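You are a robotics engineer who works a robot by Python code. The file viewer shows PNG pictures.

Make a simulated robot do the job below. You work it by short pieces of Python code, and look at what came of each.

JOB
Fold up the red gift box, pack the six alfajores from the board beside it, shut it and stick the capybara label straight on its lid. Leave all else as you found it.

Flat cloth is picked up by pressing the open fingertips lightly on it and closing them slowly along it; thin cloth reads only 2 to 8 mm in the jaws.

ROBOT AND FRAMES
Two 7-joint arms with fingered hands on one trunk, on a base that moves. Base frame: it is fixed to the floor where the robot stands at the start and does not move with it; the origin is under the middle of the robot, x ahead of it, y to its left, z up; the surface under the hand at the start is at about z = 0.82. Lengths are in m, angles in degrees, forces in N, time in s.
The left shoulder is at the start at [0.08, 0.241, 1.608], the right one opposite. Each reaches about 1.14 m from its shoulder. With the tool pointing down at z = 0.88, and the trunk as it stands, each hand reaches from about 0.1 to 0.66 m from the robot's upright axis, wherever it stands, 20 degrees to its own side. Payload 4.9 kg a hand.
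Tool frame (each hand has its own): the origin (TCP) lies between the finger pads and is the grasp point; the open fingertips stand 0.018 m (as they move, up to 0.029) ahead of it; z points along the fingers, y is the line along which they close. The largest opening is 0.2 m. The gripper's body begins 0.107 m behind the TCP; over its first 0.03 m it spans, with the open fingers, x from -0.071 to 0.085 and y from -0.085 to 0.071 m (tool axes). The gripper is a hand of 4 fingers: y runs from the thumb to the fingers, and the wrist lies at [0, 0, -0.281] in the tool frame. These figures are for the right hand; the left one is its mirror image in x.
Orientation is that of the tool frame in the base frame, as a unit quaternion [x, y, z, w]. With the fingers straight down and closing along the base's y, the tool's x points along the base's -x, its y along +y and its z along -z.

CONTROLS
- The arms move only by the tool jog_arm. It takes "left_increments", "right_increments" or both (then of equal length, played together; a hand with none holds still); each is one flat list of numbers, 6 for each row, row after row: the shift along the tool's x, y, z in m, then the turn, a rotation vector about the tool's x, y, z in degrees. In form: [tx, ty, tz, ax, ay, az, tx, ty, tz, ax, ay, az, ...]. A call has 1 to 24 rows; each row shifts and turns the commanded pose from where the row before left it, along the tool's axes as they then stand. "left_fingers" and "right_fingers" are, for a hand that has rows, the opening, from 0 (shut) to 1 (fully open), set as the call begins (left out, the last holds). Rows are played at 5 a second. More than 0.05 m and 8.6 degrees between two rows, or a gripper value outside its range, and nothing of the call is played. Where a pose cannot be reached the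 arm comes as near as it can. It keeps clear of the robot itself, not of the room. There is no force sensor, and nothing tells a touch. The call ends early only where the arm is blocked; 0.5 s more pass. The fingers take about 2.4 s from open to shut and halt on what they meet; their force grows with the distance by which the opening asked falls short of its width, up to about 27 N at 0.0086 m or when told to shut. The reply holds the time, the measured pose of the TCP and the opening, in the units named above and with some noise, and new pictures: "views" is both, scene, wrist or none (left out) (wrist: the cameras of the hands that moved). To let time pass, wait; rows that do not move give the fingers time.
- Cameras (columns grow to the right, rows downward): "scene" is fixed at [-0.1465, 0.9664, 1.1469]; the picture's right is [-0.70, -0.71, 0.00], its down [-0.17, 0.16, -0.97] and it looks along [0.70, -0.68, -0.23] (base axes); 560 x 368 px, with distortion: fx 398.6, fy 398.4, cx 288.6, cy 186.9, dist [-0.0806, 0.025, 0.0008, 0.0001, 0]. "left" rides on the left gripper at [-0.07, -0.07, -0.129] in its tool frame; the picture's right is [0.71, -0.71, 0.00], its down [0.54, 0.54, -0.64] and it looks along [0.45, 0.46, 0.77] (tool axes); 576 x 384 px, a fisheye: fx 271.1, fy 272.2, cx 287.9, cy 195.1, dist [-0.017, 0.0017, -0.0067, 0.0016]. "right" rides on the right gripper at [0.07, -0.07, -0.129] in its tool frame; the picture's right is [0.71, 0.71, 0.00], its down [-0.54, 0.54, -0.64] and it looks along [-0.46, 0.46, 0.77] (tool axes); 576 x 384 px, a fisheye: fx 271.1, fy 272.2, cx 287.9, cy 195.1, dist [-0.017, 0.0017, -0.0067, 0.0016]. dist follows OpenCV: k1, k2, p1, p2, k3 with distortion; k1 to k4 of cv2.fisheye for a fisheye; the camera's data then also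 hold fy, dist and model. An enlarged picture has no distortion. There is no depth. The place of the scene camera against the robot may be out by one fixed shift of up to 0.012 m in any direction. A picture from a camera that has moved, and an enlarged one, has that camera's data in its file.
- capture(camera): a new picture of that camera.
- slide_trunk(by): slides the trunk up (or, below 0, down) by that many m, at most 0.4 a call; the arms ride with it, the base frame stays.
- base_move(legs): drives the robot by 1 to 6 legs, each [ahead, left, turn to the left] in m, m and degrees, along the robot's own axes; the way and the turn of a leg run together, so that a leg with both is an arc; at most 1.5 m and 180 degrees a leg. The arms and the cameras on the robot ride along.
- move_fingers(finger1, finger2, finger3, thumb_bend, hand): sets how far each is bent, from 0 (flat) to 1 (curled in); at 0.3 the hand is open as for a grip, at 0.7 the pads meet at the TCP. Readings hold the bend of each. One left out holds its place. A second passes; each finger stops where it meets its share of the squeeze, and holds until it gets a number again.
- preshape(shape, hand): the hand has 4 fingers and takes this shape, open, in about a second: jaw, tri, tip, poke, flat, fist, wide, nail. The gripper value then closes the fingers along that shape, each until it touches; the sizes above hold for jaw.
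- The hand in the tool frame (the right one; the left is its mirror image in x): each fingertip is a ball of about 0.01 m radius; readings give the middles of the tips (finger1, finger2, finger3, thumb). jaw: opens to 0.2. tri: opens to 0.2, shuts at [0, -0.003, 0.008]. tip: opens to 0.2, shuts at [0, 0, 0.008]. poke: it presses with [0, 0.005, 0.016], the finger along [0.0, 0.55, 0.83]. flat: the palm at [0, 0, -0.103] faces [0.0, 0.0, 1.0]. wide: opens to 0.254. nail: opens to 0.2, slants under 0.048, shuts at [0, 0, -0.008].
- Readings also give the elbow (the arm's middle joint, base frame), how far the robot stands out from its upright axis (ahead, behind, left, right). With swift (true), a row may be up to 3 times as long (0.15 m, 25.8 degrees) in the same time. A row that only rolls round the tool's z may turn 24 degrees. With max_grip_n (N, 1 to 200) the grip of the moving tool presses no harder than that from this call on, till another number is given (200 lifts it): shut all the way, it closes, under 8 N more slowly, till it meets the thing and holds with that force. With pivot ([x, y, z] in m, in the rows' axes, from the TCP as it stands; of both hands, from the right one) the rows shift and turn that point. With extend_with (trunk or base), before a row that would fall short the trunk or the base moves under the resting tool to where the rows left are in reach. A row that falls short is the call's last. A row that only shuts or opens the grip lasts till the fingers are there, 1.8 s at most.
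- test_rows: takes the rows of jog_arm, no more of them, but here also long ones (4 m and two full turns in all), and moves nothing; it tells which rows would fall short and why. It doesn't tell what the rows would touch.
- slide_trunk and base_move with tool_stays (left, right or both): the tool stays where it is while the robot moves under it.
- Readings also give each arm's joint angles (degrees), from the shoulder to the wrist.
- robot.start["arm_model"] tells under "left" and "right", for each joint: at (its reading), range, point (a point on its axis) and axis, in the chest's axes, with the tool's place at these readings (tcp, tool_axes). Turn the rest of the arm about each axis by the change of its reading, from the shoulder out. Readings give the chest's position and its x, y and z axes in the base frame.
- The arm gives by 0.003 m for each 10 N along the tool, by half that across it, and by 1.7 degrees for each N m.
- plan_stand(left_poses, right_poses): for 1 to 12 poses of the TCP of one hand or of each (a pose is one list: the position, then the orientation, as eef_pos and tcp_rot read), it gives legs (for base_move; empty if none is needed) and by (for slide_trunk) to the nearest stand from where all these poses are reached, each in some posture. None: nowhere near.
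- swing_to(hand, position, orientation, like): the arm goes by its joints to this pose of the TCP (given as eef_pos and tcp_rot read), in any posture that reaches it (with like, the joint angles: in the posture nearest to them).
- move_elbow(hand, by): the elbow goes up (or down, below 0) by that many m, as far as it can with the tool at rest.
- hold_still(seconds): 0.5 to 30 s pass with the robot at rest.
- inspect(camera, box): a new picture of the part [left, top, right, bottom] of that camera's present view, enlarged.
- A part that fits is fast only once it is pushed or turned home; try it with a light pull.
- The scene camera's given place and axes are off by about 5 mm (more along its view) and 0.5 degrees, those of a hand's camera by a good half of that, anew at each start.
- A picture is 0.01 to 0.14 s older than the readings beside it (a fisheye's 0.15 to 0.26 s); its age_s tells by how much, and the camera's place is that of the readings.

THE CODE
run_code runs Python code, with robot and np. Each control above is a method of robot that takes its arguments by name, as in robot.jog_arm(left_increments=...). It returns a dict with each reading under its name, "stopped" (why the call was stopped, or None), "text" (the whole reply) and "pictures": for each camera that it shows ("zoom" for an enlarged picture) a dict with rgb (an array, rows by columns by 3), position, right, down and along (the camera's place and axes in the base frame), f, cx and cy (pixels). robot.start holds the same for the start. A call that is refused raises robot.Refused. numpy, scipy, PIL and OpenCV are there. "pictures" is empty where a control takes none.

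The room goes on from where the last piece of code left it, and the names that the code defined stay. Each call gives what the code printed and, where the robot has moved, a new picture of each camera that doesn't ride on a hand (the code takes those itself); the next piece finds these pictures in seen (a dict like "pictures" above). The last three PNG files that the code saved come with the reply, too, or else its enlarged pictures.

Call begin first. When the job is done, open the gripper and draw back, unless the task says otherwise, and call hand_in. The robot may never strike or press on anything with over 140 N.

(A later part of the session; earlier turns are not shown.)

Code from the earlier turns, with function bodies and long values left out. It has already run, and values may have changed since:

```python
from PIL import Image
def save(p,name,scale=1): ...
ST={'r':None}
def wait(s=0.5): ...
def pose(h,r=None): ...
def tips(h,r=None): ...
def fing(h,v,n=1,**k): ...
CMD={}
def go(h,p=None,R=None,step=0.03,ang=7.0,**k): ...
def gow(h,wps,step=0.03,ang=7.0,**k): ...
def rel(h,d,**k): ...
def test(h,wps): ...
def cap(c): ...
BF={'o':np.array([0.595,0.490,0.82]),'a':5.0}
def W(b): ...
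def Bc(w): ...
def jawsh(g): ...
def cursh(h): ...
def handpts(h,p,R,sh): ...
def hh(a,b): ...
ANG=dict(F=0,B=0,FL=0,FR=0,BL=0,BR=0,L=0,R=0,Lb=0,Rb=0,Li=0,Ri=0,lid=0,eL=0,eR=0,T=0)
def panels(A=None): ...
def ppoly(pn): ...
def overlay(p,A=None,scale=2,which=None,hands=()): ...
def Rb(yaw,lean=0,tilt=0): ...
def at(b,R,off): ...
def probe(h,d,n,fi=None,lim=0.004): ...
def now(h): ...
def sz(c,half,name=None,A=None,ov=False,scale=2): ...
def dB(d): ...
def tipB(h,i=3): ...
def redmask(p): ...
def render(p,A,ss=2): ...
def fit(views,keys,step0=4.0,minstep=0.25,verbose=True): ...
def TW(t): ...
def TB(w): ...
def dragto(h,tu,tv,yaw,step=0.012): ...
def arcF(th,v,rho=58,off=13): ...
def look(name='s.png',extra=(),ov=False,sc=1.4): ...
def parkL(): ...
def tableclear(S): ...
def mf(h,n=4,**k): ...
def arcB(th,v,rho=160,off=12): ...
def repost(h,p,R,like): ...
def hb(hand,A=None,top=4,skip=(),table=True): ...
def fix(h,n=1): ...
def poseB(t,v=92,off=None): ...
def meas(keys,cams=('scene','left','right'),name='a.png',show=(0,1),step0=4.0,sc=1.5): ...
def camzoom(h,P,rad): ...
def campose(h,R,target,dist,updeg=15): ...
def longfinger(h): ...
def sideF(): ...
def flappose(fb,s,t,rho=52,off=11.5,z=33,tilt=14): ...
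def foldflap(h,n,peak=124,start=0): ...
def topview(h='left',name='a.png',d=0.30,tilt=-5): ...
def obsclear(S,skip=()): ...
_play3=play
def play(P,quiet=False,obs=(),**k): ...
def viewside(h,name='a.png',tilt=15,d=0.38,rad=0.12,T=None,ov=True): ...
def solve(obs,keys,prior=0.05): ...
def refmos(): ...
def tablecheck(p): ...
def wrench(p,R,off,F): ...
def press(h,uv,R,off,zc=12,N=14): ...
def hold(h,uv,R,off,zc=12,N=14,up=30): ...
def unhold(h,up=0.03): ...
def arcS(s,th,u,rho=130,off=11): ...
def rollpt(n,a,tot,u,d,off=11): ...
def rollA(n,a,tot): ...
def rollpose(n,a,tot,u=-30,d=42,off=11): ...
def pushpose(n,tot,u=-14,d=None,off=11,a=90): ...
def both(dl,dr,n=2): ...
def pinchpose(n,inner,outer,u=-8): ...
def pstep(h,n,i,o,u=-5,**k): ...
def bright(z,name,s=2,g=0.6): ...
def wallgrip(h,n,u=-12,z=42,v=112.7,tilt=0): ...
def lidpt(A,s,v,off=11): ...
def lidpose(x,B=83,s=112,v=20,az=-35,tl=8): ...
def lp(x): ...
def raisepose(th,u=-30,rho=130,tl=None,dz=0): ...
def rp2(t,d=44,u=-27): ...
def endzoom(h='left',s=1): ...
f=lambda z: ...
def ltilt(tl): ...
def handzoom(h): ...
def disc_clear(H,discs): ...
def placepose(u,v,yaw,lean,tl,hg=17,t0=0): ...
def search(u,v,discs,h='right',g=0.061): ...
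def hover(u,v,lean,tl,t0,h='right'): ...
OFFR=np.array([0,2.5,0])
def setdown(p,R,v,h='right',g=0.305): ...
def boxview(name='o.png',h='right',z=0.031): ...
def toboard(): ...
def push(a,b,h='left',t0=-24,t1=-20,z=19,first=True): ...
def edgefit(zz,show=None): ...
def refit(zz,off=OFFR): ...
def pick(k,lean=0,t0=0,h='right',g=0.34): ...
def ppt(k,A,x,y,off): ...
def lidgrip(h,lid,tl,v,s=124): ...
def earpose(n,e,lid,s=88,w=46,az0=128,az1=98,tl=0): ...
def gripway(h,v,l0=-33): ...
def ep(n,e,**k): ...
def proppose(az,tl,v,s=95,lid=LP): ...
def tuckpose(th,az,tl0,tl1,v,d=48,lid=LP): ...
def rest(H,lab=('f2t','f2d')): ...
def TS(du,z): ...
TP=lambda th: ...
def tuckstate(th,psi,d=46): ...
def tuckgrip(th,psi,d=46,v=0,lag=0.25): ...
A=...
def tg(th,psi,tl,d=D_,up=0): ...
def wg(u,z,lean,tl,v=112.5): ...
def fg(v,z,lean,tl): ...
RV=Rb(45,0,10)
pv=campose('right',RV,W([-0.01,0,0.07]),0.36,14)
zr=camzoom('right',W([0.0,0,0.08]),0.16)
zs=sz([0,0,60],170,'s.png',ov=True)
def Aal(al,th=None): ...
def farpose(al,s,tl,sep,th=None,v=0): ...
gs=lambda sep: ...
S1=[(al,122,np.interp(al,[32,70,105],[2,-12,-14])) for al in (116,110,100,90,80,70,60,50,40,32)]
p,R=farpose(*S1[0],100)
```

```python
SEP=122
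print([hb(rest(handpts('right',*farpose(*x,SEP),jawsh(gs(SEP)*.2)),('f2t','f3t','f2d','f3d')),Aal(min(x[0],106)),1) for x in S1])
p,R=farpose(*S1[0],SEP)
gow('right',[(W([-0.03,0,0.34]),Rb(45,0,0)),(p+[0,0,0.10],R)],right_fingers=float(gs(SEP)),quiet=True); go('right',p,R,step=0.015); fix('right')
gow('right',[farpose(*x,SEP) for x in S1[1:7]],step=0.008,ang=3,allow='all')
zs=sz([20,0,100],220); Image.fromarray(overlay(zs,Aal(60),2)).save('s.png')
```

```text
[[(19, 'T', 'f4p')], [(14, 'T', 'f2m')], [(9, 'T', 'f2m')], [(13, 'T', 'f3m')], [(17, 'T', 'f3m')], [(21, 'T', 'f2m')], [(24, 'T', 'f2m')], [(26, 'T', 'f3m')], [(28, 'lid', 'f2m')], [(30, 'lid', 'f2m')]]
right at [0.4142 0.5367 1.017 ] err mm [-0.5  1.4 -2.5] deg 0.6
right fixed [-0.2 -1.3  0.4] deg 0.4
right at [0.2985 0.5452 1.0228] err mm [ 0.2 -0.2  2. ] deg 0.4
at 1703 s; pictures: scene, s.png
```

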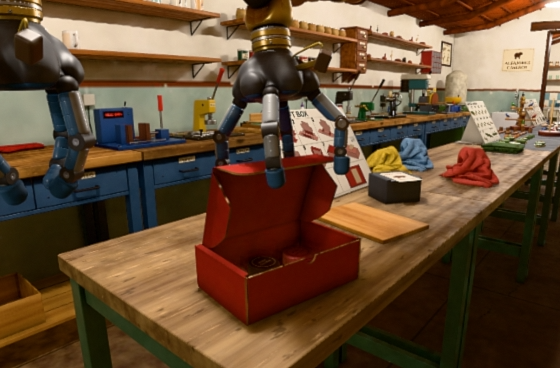

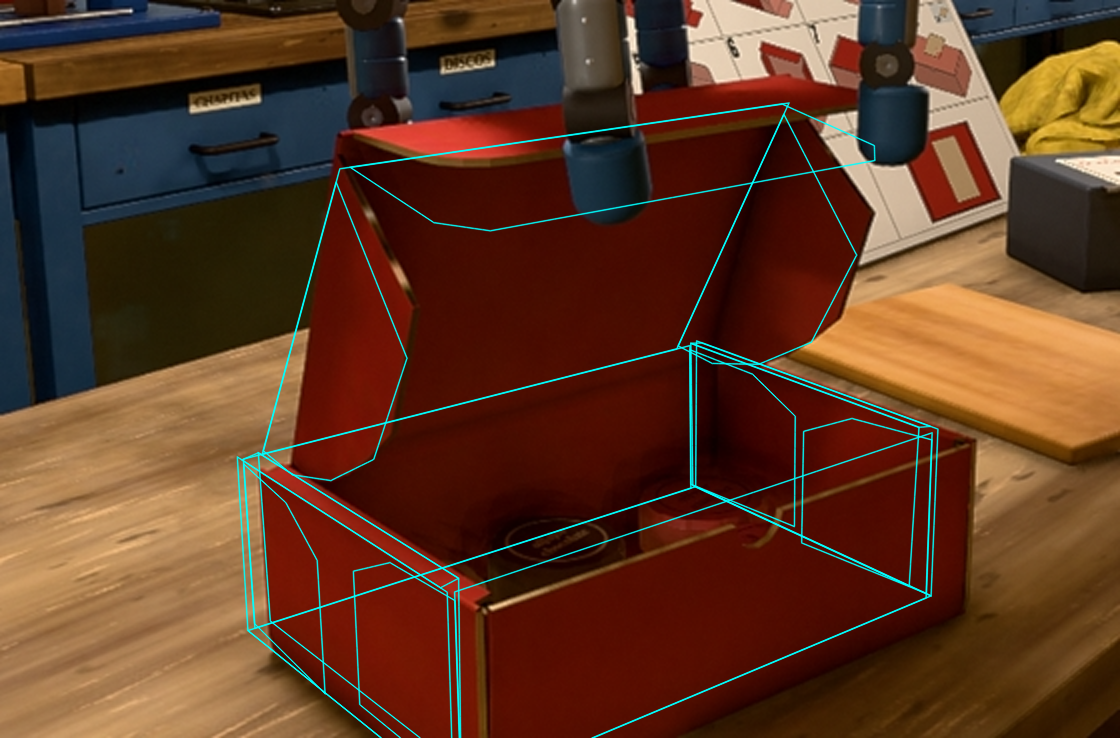

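```python
ANG.update(Aal(72))
obs=[(zs,2,'lid',(291,105),(340,131)),(zs,2,'eL',(262,169),(416,304)),(zs,2,'eR',(262,-169),(874,215)),(zs,2,'F',(-147,-113),(971,441)),(zs,2,'F',(-147,113),(487,609)),(zs,2,'floor',(76.5,116),(272,652)),(zs,2,'floor',(-76,-116),(966,612))]
solve(obs,['u','v','a','lid'])
al=180-ANG['B']-ANG['lid']; tb=Bc(tips('right'))*1000; print(al,tb, np.hypot(tb[1,0]-76,tb[1,2]-73.5))
S2=[(a,128,np.interp(a,[32,70,105],[2,-12,-14])) for a in (66,60,52,44,36,31)]
gow('right',[farpose(*x,SEP) for x in S2],step=0.008,ang=3,allow='all')
zs=sz([0,0,80],200); Image.fromarray(overlay(zs,Aal(31),2)).save('s.png')
```

```text
box [0.313  0.5399 0.82  ] yaw -5.21 {'lid': 21.2} res [-3, 4, 1, 3, -4, -3, -1, 4, 3, 1, 0, -8, 4, 0]
69.83951753667716 [[-75.7995  65.4298 204.1791]
 [ 43.4172  64.9906 185.2665]
 [ 42.7519 -55.1417 186.6234]
 [-76.7228 -57.0442 203.3588]] 116.41905456387356
right at [0.2254 0.5525 0.9757] err mm [0.5 2.1 1.3] deg 0.3
at 1707 s; pictures: scene, s.png
```

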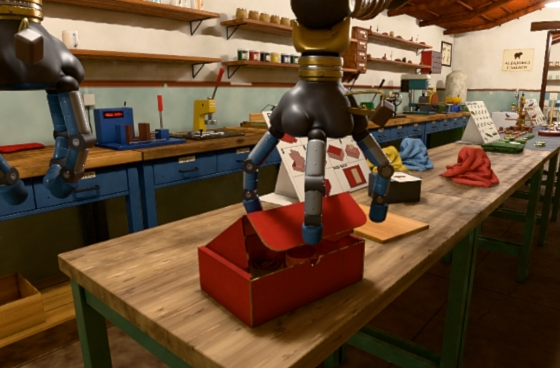

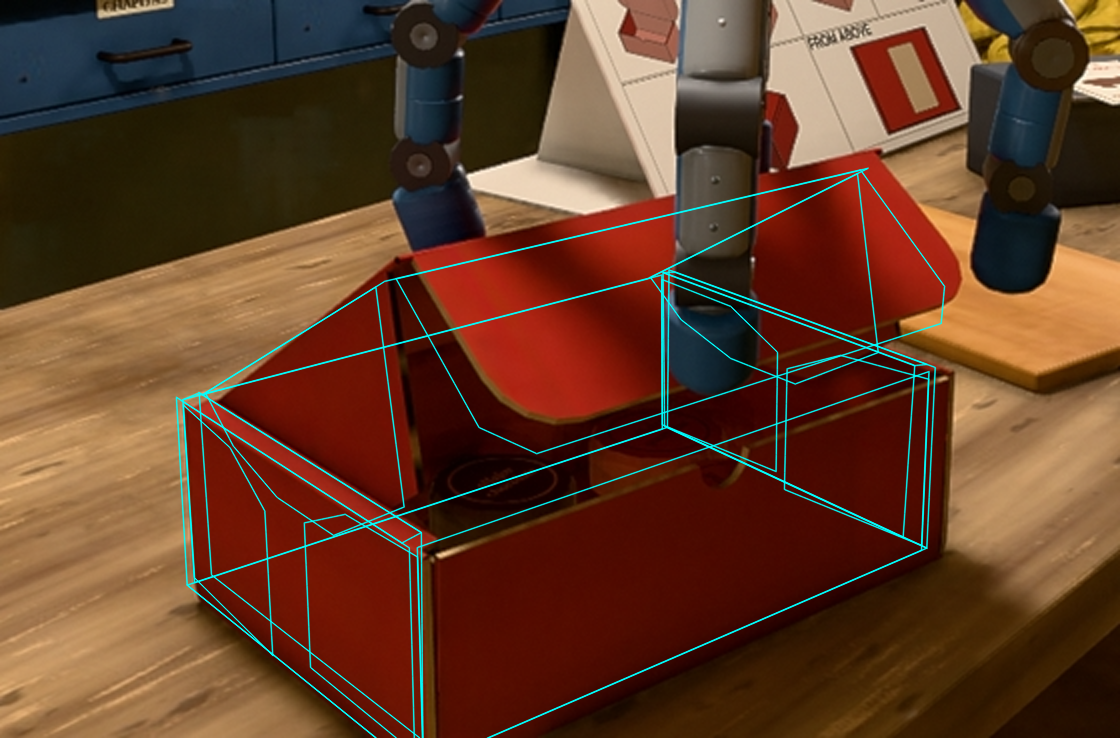

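```python
ANG.update(Aal(35))
obs=[(zs,2,'lid',(291,105),(396,259)),(zs,2,'lid',(291,-105),(881,151)),(zs,2,'T',(352,95),(520,411)),(zs,2,'T',(352,-95),(958,297)),(zs,2,'F',(-147,-113),(947,379)),(zs,2,'F',(-147,113),(436,555)),(zs,2,'floor',(76.5,116),(197,598)),(zs,2,'floor',(-76,-116),(941,557)),(zs,2,'L',(76.5,190),(189,405))]
solve(obs,['u','v','a','lid','T','B'])
al=180-ANG['B']-ANG['lid']; tb=Bc(tips('right'))*1000; print(al,np.round(tb,1).tolist(),hb(now('right'),None,3))
def backpose(tl,sep=64,v=15,z=16,du=0):
    R=Rb(-45,180,tl); d=np.array([np.cos(np.radians(tl)),0,np.sin(np.radians(tl))]); return at(np.array([89+du,v,z])+d*sep/2,R,[0,0,0.008]),R
for tl in (24,30,36):
    H=handpts('left',*backpose(tl),jawsh(gs(64)*.2)); print(tl,np.round(backpose(tl)[0],3),hb(H,None,4),hh(H,now('right')),obsclear(H[0]))
p,R=backpose(30,du=15); print(test('left',[(W([0.15,0.27,0.2]),Rb(-45,180,15)),(p+dB([10,60,100]),R),(p,R)])[:300])
```

```text
box [0.304  0.5406 0.82  ] yaw -5.05 {'lid': 54.6, 'T': 73.6, 'B': 90.6} res [-1, 0, -1, -2, 0, 10, 0, -11, 0, -1, 0, 3, -1, -5, 6, 0, -3, -4]
34.831249909036416 [[-139.1, 66.7, 146.1], [-18.5, 65.7, 149.0], [-17.8, -57.2, 150.2], [-140.5, -55.7, 145.1]] [(-2, 'lid', 'f2t'), (14, 'T', 'f2d'), (27, 'eL', 'f2d')]
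24 [0.426 0.545 0.856] [(0, 'B', 'f4d'), (3, 'lid', 'f4m'), (6, 'table', ''), (31, 'floor', 'f1t')] (78, 'cam', 'f2m') (240, 'board')
30 [0.426 0.545 0.859] [(1, 'B', 'f4d'), (4, 'lid', 'f4d'), (6, 'table', ''), (37, 'floor', 'f1t')] (93, 'cam', 'f2m') (239, 'board')
36 [0.424 0.545 0.861] [(2, 'B', 'f4d'), (4, 'lid', 'f1d'), (6, 'table', ''), (40, 'eL', 'f4m')] (105, 'f4m', 'f2d') (239, 'board')
every row is in reach
left fingertips at the last pose, as now bent (base frame): [[0.415, 0.525, 0.863], [0.452, 0.521, 0.841], [0.455, 0.563, 0.842], [0.419, 0.567, 0.863]]
at 1707 s; pictures: scene
```

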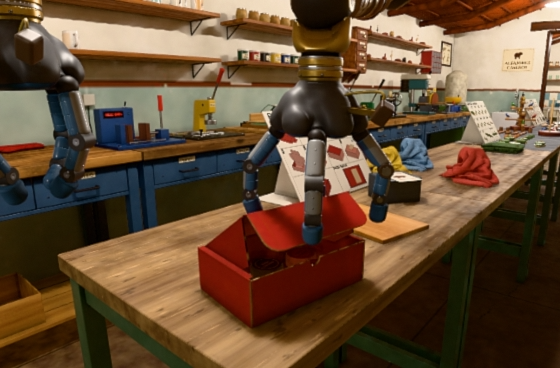

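```python
import inspect as _i
print(pose('left')); print(pose('right'))
print(BF, ANG)
p=cap('scene'); r=cap('right')
save(p['rgb'],'s.png') if False else None
from PIL import Image
Image.fromarray(p['rgb']).resize((1120,736)).save('s.png'); Image.fromarray(r['rgb']).resize((1152,768)).save('r.png')
```

```text
(array([0.3898, 0.8669, 1.0395]), Rotation.from_matrix(array([[ 0.7674,  0.6412,  0.0007],
                            [ 0.6412, -0.7674, -0.0019],
                            [-0.0007,  0.0019, -1.    ]])))
(array([0.2254, 0.5525, 0.9757]), Rotation.from_matrix(array([[-0.6362,  0.7709,  0.0324],
                            [ 0.7711,  0.6366, -0.0064],
                            [-0.0255,  0.0209, -0.9995]])))
{'o': array([0.304 , 0.5406, 0.82  ]), 'a': np.float64(-5.0540761906014655)} {'F': 90.3, 'B': np.float64(90.55718355190005), 'FL': 91, 'FR': 94, 'BL': 85, 'BR': 88, 'L': 90, 'R': 90, 'Lb': 80, 'Rb': 80, 'Li': 100, 'Ri': 100, 'lid': np.float64(54.61156653906353), 'eL': 89.6, 'eR': 89.6, 'T': np.float64(73.63142593947308)}
at 1707 s; pictures: s.png, r.png
```

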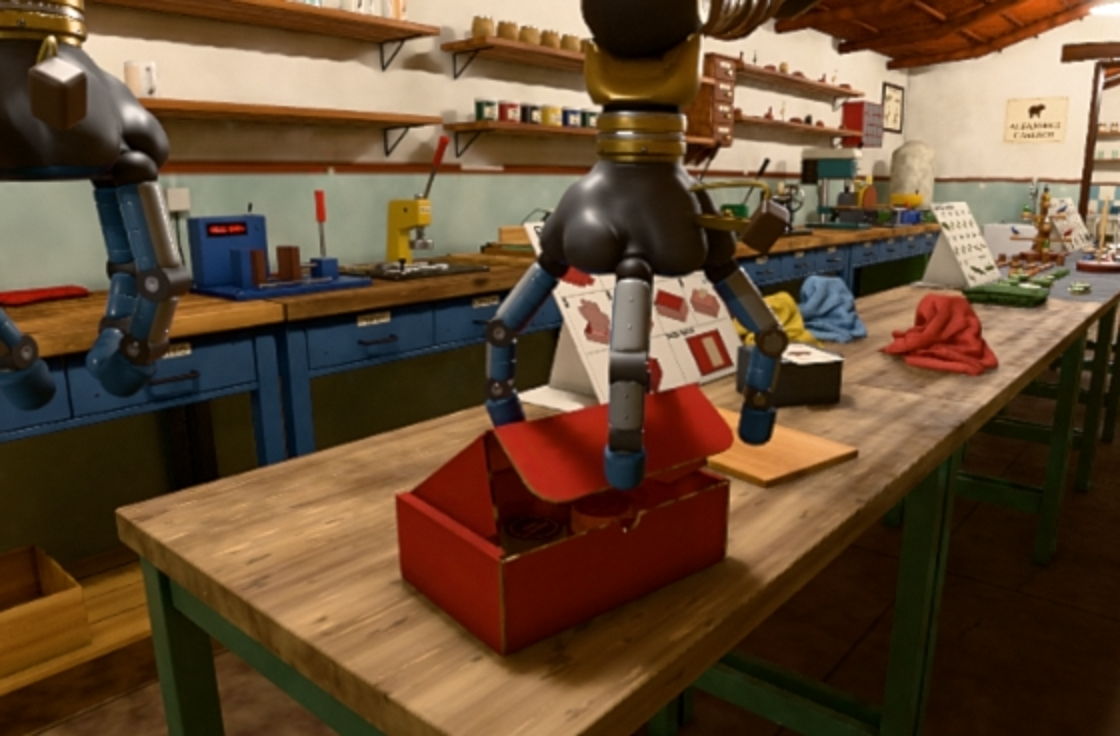

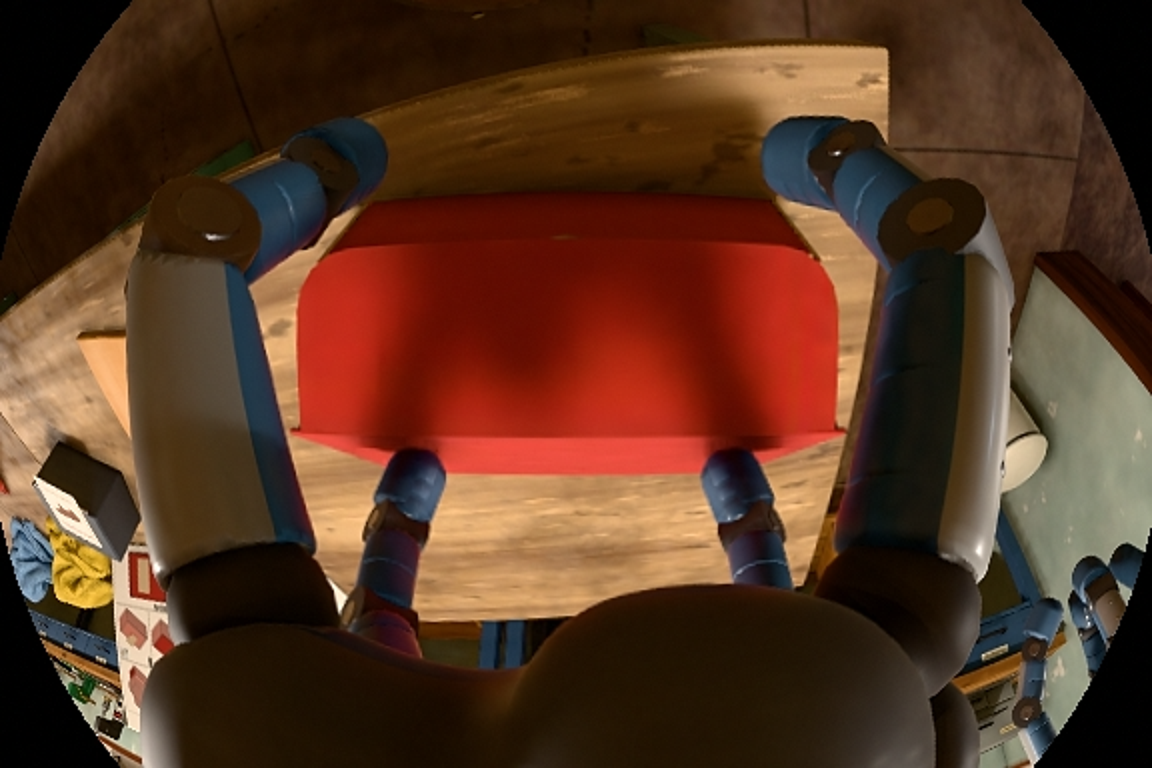

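```python
p,R=backpose(30,du=15)
print(Bc(p)*1000)
wps=[(W(np.array([0.15,0.27,0.2])),Rb(-45,180,15)),(p+dB([10,60,100]),R),(p,R)]
print(test('left',wps))
HR=now('right')
for q,Rq in wps:
    H=handpts('left',q,Rq,jawsh(gs(64)*0.2))
    print(hb(H), hh(H,HR), obsclear(H))
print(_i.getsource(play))
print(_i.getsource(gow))
```

```text
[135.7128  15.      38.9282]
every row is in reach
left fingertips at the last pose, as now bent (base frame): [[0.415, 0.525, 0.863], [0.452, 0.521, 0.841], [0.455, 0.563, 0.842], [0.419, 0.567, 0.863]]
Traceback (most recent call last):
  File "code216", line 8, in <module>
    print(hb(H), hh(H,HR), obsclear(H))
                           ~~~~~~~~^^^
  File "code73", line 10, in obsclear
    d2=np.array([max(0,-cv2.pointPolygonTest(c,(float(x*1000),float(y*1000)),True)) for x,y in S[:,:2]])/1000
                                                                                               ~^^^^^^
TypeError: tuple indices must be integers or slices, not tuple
at 1707 s; pictures: scene
```

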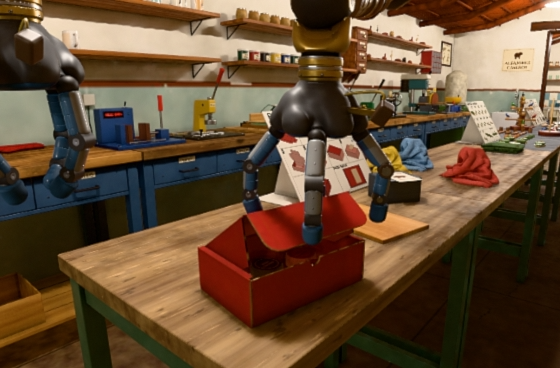

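```python
for q,Rq in wps:
    H=handpts('left',q,Rq,jawsh(gs(64)*0.2))
    print(hb(H), hh(H,HR), obsclear(H[0]))
print(ST['r']['left_elbow'],ST['r']['right_elbow'],ST['r']['left_joint angles'],ST['r']['right_joint angles'])
```

```text
[(168, 'L', 'f1t'), (169, 'Lb', 'f1t'), (172, 'B', 'f1t'), (173, 'BL', 'f1t')] (179, 'f1m', 'f2m') (528, 'card')
[(72, 'L', 'f4t'), (72, 'Lb', 'f4t'), (72, 'Li', 'f4t'), (73, 'B', 'f1t')] (107, 'f1d', 'f2d') (328, 'board')
[(6, 'table', ''), (16, 'B', 'f4d'), (18, 'lid', 'f1d'), (43, 'floor', 'f1t')] (107, 'cam', 'f2m') (240, 'board')
[0.1405, 1.0671, 1.5916] [0.3414, 0.1733, 1.3691] [54.4, 99.4, -129.0, 108.8, 86.3, -50.0, -2.7] [16.8, 69.8, -117.2, 117.4, 56.9, -78.2, 75.0]
at 1707 s; pictures: none, as the robot has not moved
```

```python
gow('left',wps[:2],left_fingers=gs(64))
p2,R2=backpose(30,du=15,z=19)
go('left',p2,R2,step=0.02)
wait(0.5)
print(np.round(Bc(tips('left'))*1000,1)); print(np.round(Bc(tips('right'))*1000,1))
print(ST['r']['left_elbow'],ST['r']['left_joint angles'])
z=sz([0,0,80],260,'s.png',ov=True)
l=cap('left'); Image.fromarray(overlay(l,None,2)).save('l.png')
```

```text
left at [0.4566 0.5999 0.9598] err mm [ 0.9 -2.6  0.9] deg 0.3
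left at [0.4401 0.5434 0.8606] err mm [-0.4 -0.2 -1.3] deg 0.2
[[103.5 -17.4  49.6]
 [158.6 -16.7  17.8]
 [157.9  46.9  17.9]
 [104.3  46.3  49.8]]
[[-139.1   64.7  147.6]
 [ -18.4   63.7  150.5]
 [ -18.3  -58.9  151.8]
 [-140.4  -57.8  146.6]]
[0.2881, 0.7148, 1.3513] [1.6, 67.1, -120.0, 42.1, 112.6, -78.8, -17.2]
at 1712 s; pictures: scene, s.png, l.png
```

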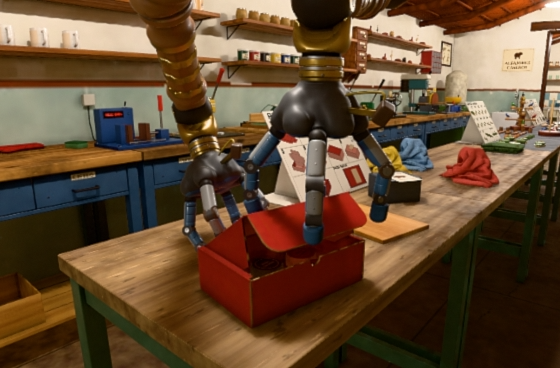

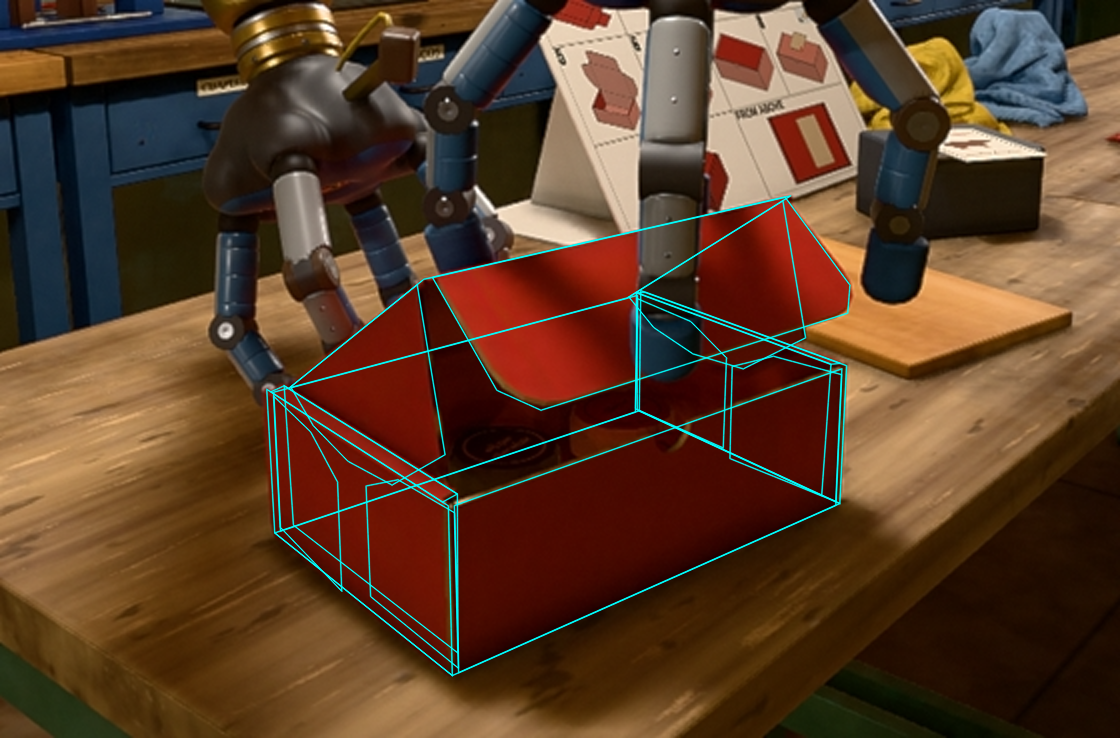

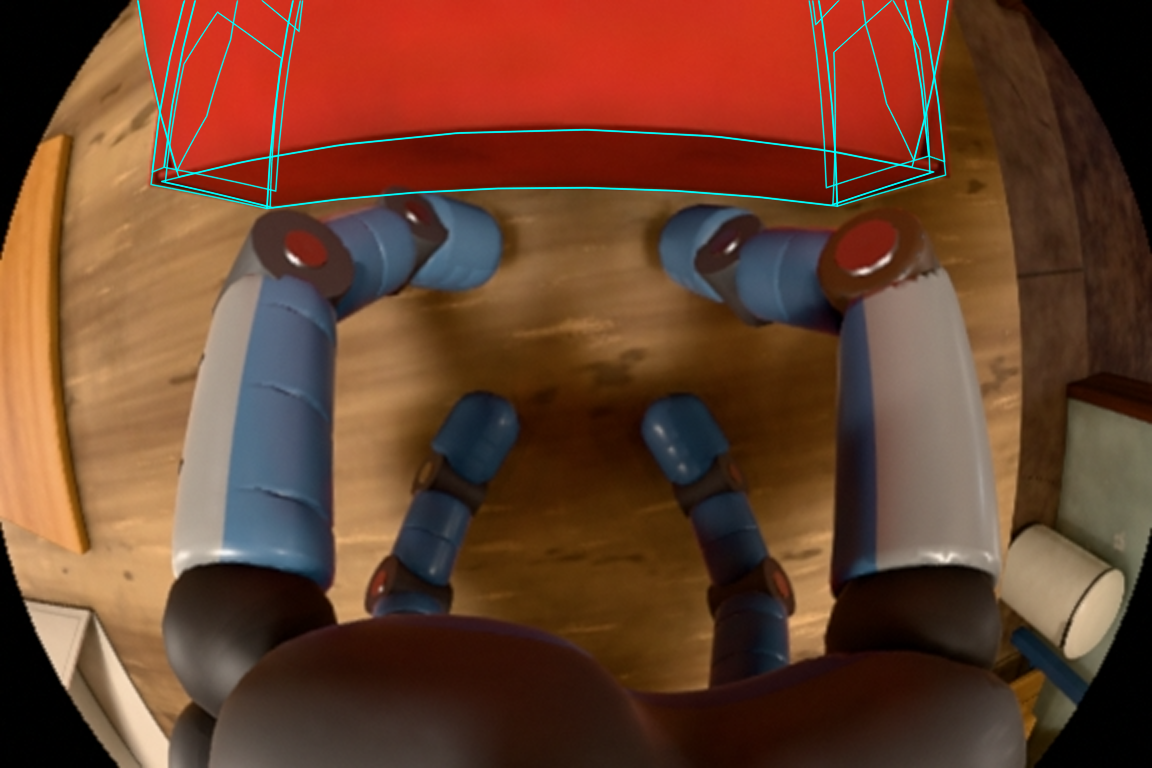

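```python
p2,R2=backpose(33,du=0.5,z=19)
print(hb(handpts('left',p2,R2,jawsh(gs(64)*0.2))))
go('left',p2,R2,step=0.008,ang=3)
wait(0.5)
print(np.round(Bc(tips('left'))*1000,1))
def wedge(al,th,s=114,d=40,v=0):
    A=Aal(al,th); far=ppt('lid',A,146+s,v,-11.8); near=ppt('T',A,291+d,v,-11.8)
    e=far-near; sep=np.hypot(e[0],e[2]); tl=np.degrees(np.arctan2(e[2],e[0]))
    R=Rb(45,0,tl); return at((far+near)/2+OFFR,R,[0,0,0.008]),R,sep,tl,far,near
seq=[(35,68),(35,76),(34,86),(32,96),(30,106),(26,106),(22.5,105)]
HL=now('left')
for al,th in seq:
    p,R,sep,tl,far,near=wedge(al,th)
    H=handpts('right',p,R,jawsh(gs(sep)*0.2))
    print(al,th,round(sep,1),round(tl,1),np.round(far),np.round(near),'tip',np.round(ppt('T',Aal(al,th),357,0,0)),hb(H,Aal(al,th)),hh(H,HL))
print(test('right',[wedge(*x)[:2] for x in seq]))
```

```text
[(2, 'B', 'f1d'), (4, 'lid', 'f1d'), (9, 'table', ''), (40, 'eL', 'f4m')]
left at [0.4241 0.5444 0.8632] err mm [-1.4 -0.5  0.1] deg 0.2
[[ 88.2 -17.5  54. ]
 [141.5 -16.8  19.3]
 [140.9  46.8  19.4]
 [ 89.   46.3  54.1]]
35 68 72.2 3.0 [-12.   0. 148.] [-84.   0. 144.] tip [-100.    0.  120.] [(0, 'T', 'f1t'), (0, 'lid', 'f2t'), (52, 'eL', 'f2d'), (57, 'eR', 'f3d')] (78, 'f2m', 'cam')
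35 76 70.7 7.5 [-12.   0. 148.] [-82.   0. 138.] tip [-94.   0. 112.] [(0, 'T', 'f4t'), (0, 'lid', 'f3t'), (52, 'eL', 'f2d'), (53, 'F', 'f1t')] (82, 'f2m', 'cam')
34 86 68.3 14.2 [-14.   0. 146.] [-80.   0. 129.] tip [-87.   0. 102.] [(0, 'T', 'f1t'), (0, 'lid', 'f2t'), (44, 'F', 'f1t'), (53, 'eL', 'f2d')] (89, 'f2m', 'cam')
32 96 65.4 21.9 [-16.   0. 143.] [-77.   0. 119.] tip [-78.   0.  90.] [(0, 'T', 'f1t'), (0, 'lid', 'f2t'), (33, 'F', 'f1t'), (54, 'eL', 'f2d')] (98, 'f2m', 'cam')
30 106 62.0 29.7 [-19.   0. 140.] [-72.   0. 109.] tip [-67.   0.  81.] [(0, 'T', 'f1t'), (0, 'lid', 'f3t'), (24, 'F', 'f1t'), (55, 'eL', 'f2d')] (101, 'f3d', 'f1m')
26 106 62.0 33.7 [-23.   0. 133.] [-75.   0.  99.] tip [-67.   0.  71.] [(0, 'T', 'f1t'), (0, 'lid', 'f3t'), (13, 'F', 'f1t'), (55, 'eL', 'f2d')] (104, 'f3t', 'f1m')
22.5 105 62.4 36.6 [-26.   0. 127.] [-77.   0.  90.] tip [-68.   0.  63.] [(0, 'T', 'f1t'), (0, 'lid', 'f3t'), (4, 'F', 'f1t'), (55, 'eL', 'f2d')] (106, 'f3t', 'f1m')
every row is in reach
right fingertips at the last pose, as now bent (base frame): [[0.209, 0.614, 0.894], [0.307, 0.605, 0.966], [0.296, 0.484, 0.966], [0.198, 0.493, 0.894]]
at 1714 s; pictures: scene
```

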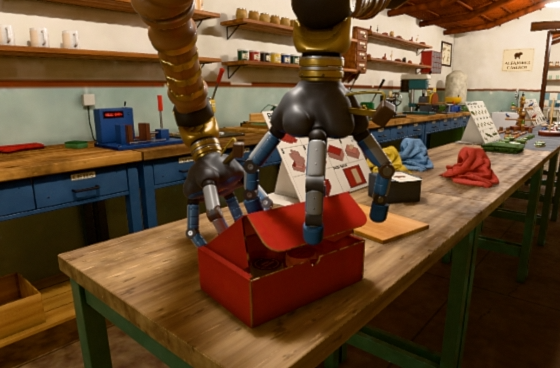

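```python
def show(h='right'): print(h,np.round(Bc(tips(h))*1000,1).tolist(),'g',ST['r'][h+'_gripper'] if h+'_gripper' in ST['r'] else [ (k,v) for k,v in ST['r'].items() if k.startswith(h) and 'open' in k])
for sep,s in [(112,119),(102,118),(92,117),(82,116)]:
    p,R=farpose(35,s,0,sep)
    go('right',p,R,step=0.01,right_fingers=gs(sep),quiet=True); wait(0.5); show()
z=sz([0,0,80],260,'s.png',ov=True)
r=cap('right'); Image.fromarray(overlay(r,None,2,which=['lid','T','F'])).save('r.png')
```

```text
right [[-127.9, 60.4, 151.7], [-15.5, 61.3, 152.1], [-14.9, -53.8, 152.0], [-129.9, -51.6, 151.4]] g []
right [[-115.2, 54.1, 150.2], [-15.5, 54.6, 150.2], [-16.3, -45.8, 150.2], [-116.8, -45.1, 150.6]] g []
right [[-106.1, 50.2, 150.3], [-15.2, 50.1, 150.6], [-14.6, -43.2, 150.9], [-106.7, -42.4, 150.4]] g []
right [[-96.8, 44.2, 150.6], [-15.0, 43.9, 150.8], [-15.9, -37.4, 150.2], [-97.7, -36.4, 149.8]] g []
at 1720 s; pictures: scene, s.png, r.png
```

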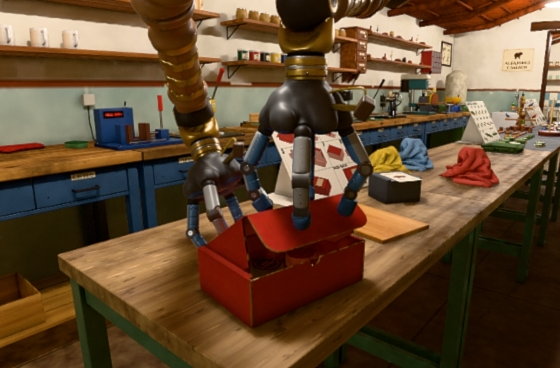

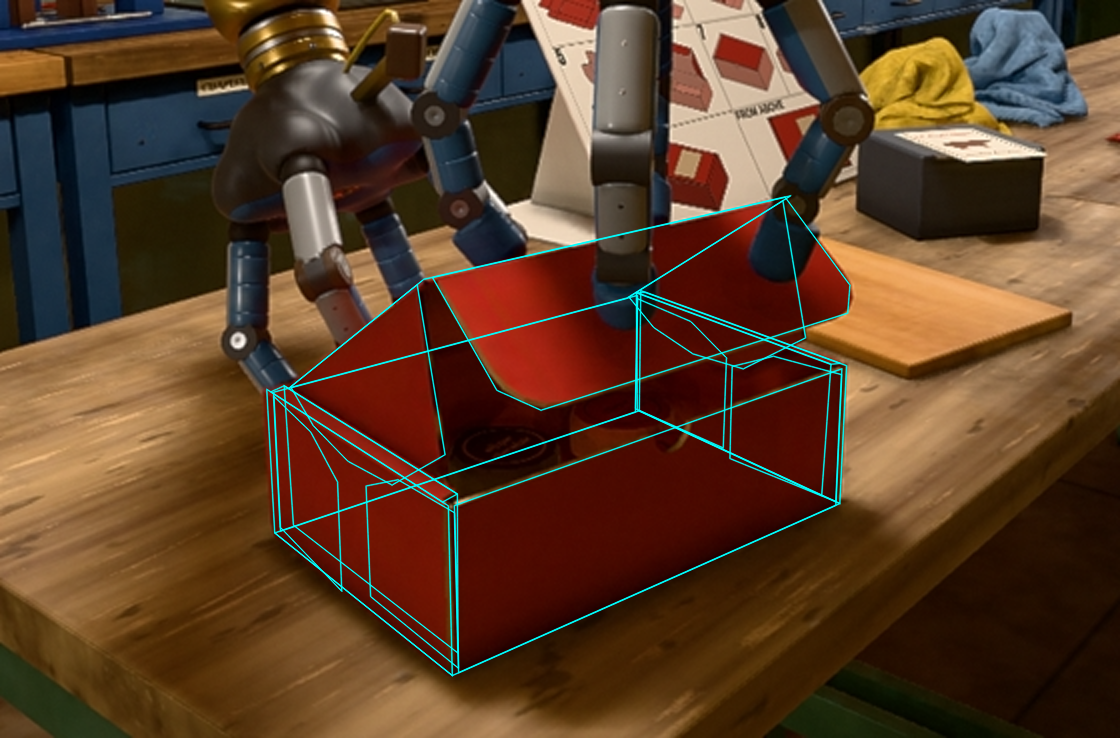

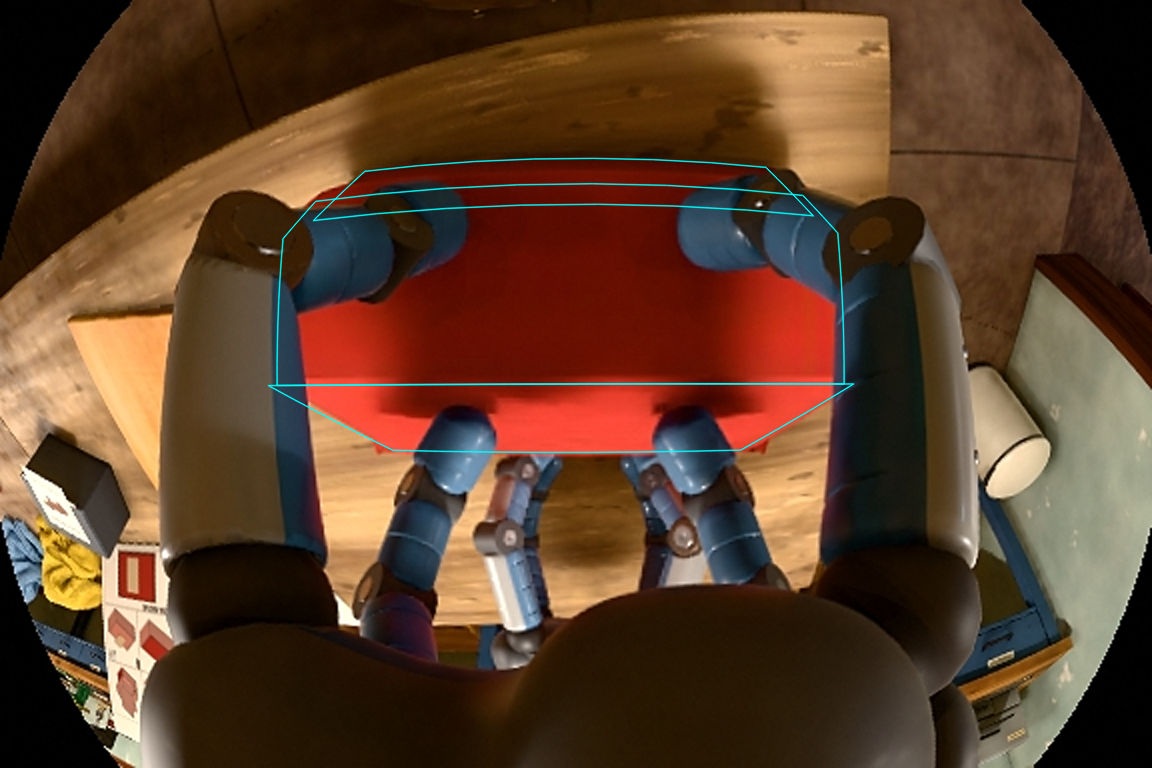

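```python
p,R=farpose(35,114,0,71)
go('right',p,R,step=0.01,right_fingers=gs(71),quiet=True); wait(0.5); show()
for al,th,sp in [(35,76,None),(34,86,67),(32,96,None)]:
    p,R,sep,tl,far,near=wedge(al,th)
    k={} if sp is None else {'right_fingers':gs(sp)}
    go('right',p,R,step=0.004,ang=2.5,quiet=True,**k); wait(0.5); show(); print('  want',np.round(near),np.round(far))
A=Aal(32,96)
z=sz([0,0,80],200,'s.png',A=A,ov=True)
r=cap('right'); Image.fromarray(overlay(r,A,2,which=['lid','T','F'])).save('r.png')
```

```text
right [[-81.0, 38.6, 148.5], [-12.6, 38.8, 149.1], [-11.5, -31.4, 149.0], [-82.7, -30.9, 149.0]] g []
Traceback (most recent call last):
  File "code221", line 6, in <module>
    go('right',p,R,step=0.004,ang=2.5,quiet=True,**k); wait(0.5); show(); print('  want',np.round(near),np.round(far))
    ~~^^^^^^^^^^^^^^^^^^^^^^^^^^^^^^^^^^^^^^^^^^^^^^^
  File "code7", line 44, in go
    return play({h:path_rows(p0,R0,[(p0 if p is None else p,R0 if R is None else R)],step,ang)},**k)
  File "code73", line 23, in play
    return _play3(P,quiet,**k)
  File "code52", line 12, in play
    if c[0]<min(2,c0[0]-1): raise RuntimeError('%s would touch the box: %s'%(h,c))
                            ^^^^^^^^^^^^^^^^^^^^^^^^^^^^^^^^^^^^^^^^^^^^^^^^^^^^^^
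RuntimeError: right would touch the box: (-2, 'T', 'f1t')
at 1721 s; pictures: scene
```

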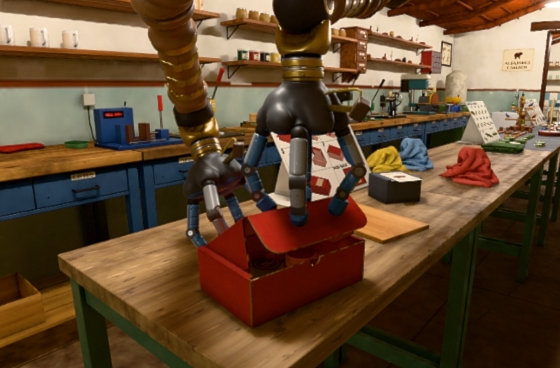

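```python
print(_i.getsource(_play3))
for al,th,sp in [(35,76,None),(34,86,67),(32,96,None)]:
    p,R,sep,tl,far,near=wedge(al,th)
    k={} if sp is None else {'right_fingers':gs(sp)}
    go('right',p,R,step=0.004,ang=2.5,quiet=True,touch=('T','lid','eL','eR'),**k); wait(0.5); show(); print('  want',np.round(near),np.round(far))
A=Aal(32,96)
z=sz([0,0,80],200,'s.png',A=A,ov=True)
r=cap('right'); Image.fromarray(overlay(r,A,2,which=['lid','T','F'])).save('r.png')
```

```text
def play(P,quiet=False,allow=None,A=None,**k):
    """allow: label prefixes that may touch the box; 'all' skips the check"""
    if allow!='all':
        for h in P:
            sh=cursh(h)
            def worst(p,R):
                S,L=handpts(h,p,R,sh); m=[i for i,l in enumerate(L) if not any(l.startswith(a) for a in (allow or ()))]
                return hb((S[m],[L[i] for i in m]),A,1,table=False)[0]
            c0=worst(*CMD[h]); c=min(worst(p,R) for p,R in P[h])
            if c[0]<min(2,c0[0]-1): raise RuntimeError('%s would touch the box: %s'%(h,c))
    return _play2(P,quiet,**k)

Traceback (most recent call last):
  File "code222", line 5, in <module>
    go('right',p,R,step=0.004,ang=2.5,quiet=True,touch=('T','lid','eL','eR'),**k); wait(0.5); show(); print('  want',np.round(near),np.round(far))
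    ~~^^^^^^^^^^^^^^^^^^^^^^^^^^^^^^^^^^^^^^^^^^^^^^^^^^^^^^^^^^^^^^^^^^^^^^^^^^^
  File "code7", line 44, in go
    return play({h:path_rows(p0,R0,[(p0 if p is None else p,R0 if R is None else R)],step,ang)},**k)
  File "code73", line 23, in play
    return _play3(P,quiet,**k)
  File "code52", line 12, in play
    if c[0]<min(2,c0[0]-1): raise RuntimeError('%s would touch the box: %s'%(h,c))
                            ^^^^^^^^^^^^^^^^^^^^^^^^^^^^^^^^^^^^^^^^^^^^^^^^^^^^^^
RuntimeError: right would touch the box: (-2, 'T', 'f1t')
at 1721 s; pictures: none, as the robot has not moved
```

```python
for al,th,sp in [(35,76,None),(34,86,67),(32,96,None)]:
    p,R,sep,tl,far,near=wedge(al,th)
    k={} if sp is None else {'right_fingers':gs(sp)}
    go('right',p,R,step=0.004,ang=2.5,quiet=True,allow='all',**k); wait(0.5); show(); print('  want',np.round(near),np.round(far))
A=Aal(32,96)
z=sz([0,0,80],200,'s.png',A=A,ov=True)
r=cap('right'); Image.fromarray(overlay(r,A,2,which=['lid','T','F'])).save('r.png')
```

```text
right [[-82.9, 40.2, 139.9], [-12.4, 39.2, 150.1], [-12.3, -30.6, 150.3], [-82.7, -30.6, 141.0]] g []
  want [-82.   0. 138.] [-12.   0. 148.]
right [[-83.2, 39.8, 131.4], [-15.9, 37.8, 149.1], [-17.2, -28.8, 148.7], [-81.2, -29.1, 132.9]] g []
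  want [-80.   0. 129.] [-14.   0. 146.]
right [[-78.0, 36.3, 120.1], [-17.0, 36.1, 143.4], [-17.9, -29.2, 144.1], [-79.2, -29.7, 119.8]] g []
  want [-77.   0. 119.] [-16.   0. 143.]
at 1726 s; pictures: scene, s.png, r.png
```

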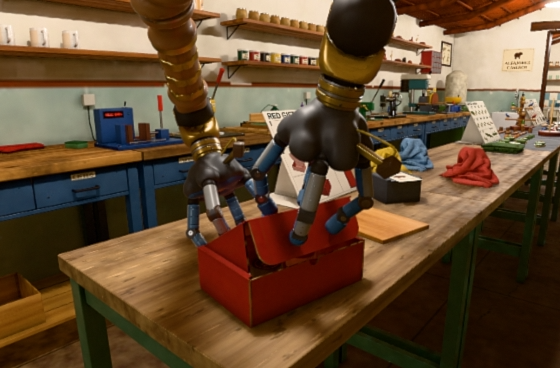

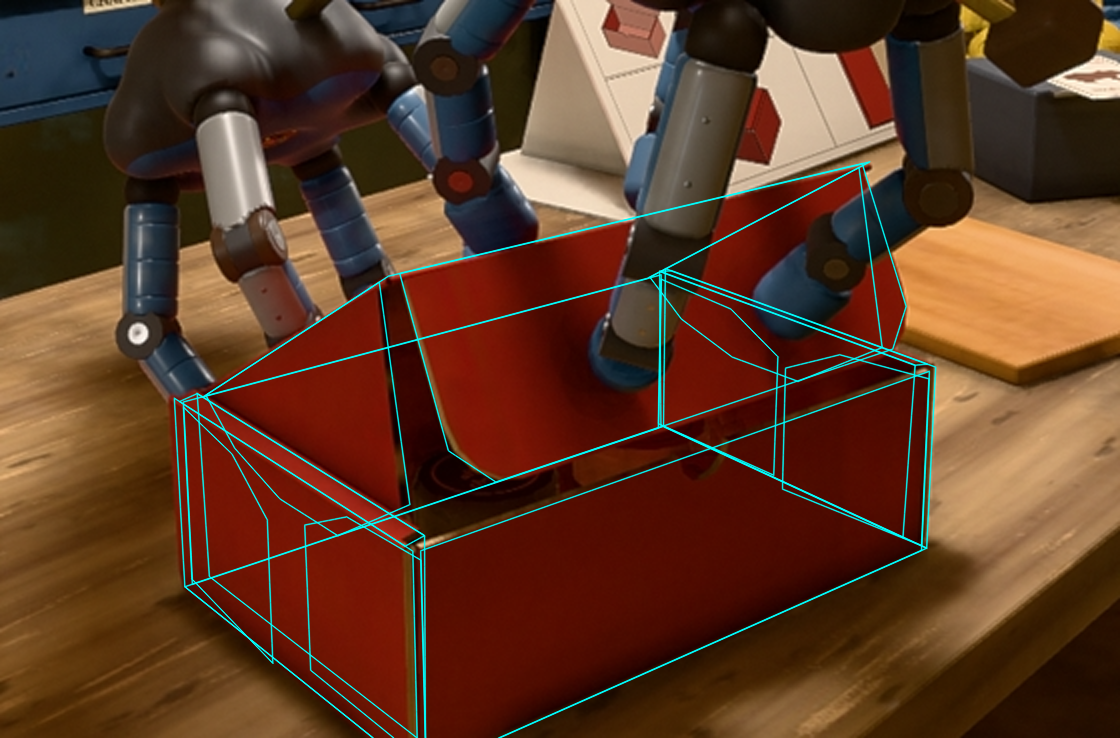

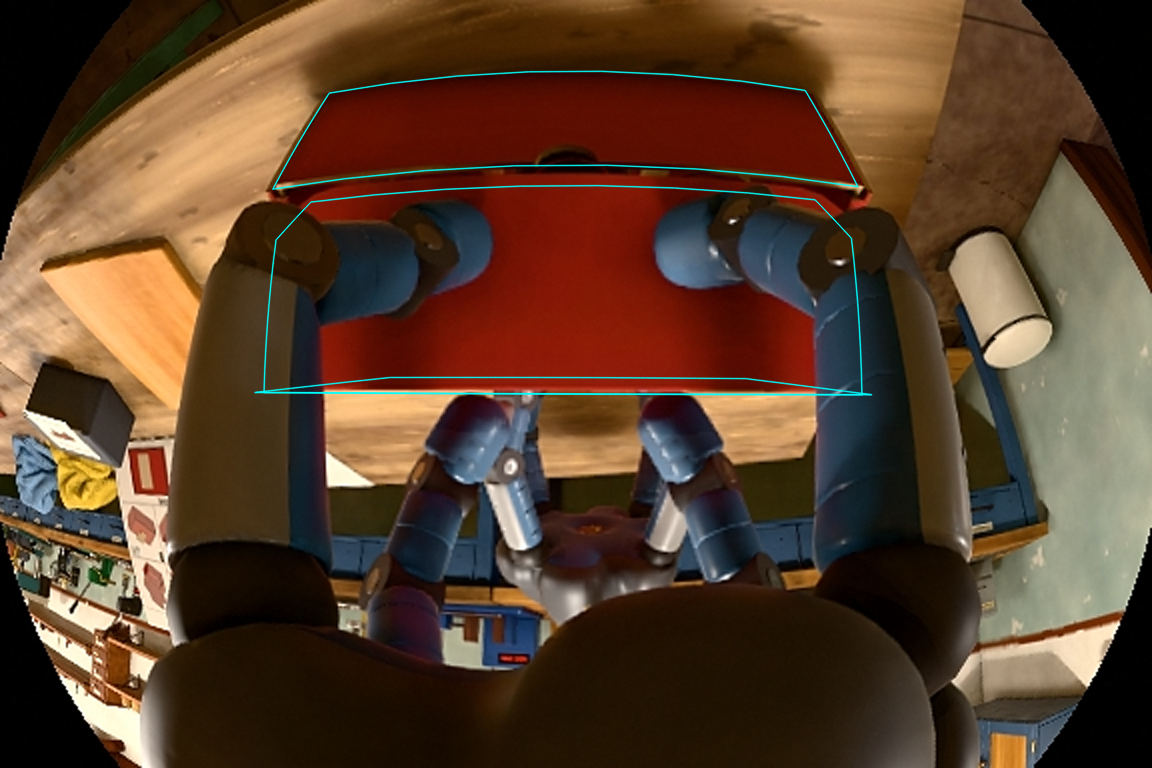

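```python
p,R,sep,tl,far,near=wedge(30,106)
go('right',p+dB([1.5,0,0]),R,step=0.004,ang=2.5,quiet=True,allow='all',right_fingers=gs(62)); wait(0.7); show(); print('  want',np.round(near),np.round(far))
A=Aal(30,106)
z=sz([-40,40,90],130,'s.png',A=A,ov=True); save(z,'s2.png',2)
r=cap('right'); Image.fromarray(overlay(r,A,2,which=['lid','T','F'])).save('r.png')
```

```text
right [[-73.4, 40.4, 109.2], [-17.8, 36.7, 141.6], [-18.9, -24.8, 140.4], [-72.4, -25.3, 110.5]] g []
  want [-72.   0. 109.] [-19.   0. 140.]
at 1728 s; pictures: scene, s.png, s2.png, r.png
```

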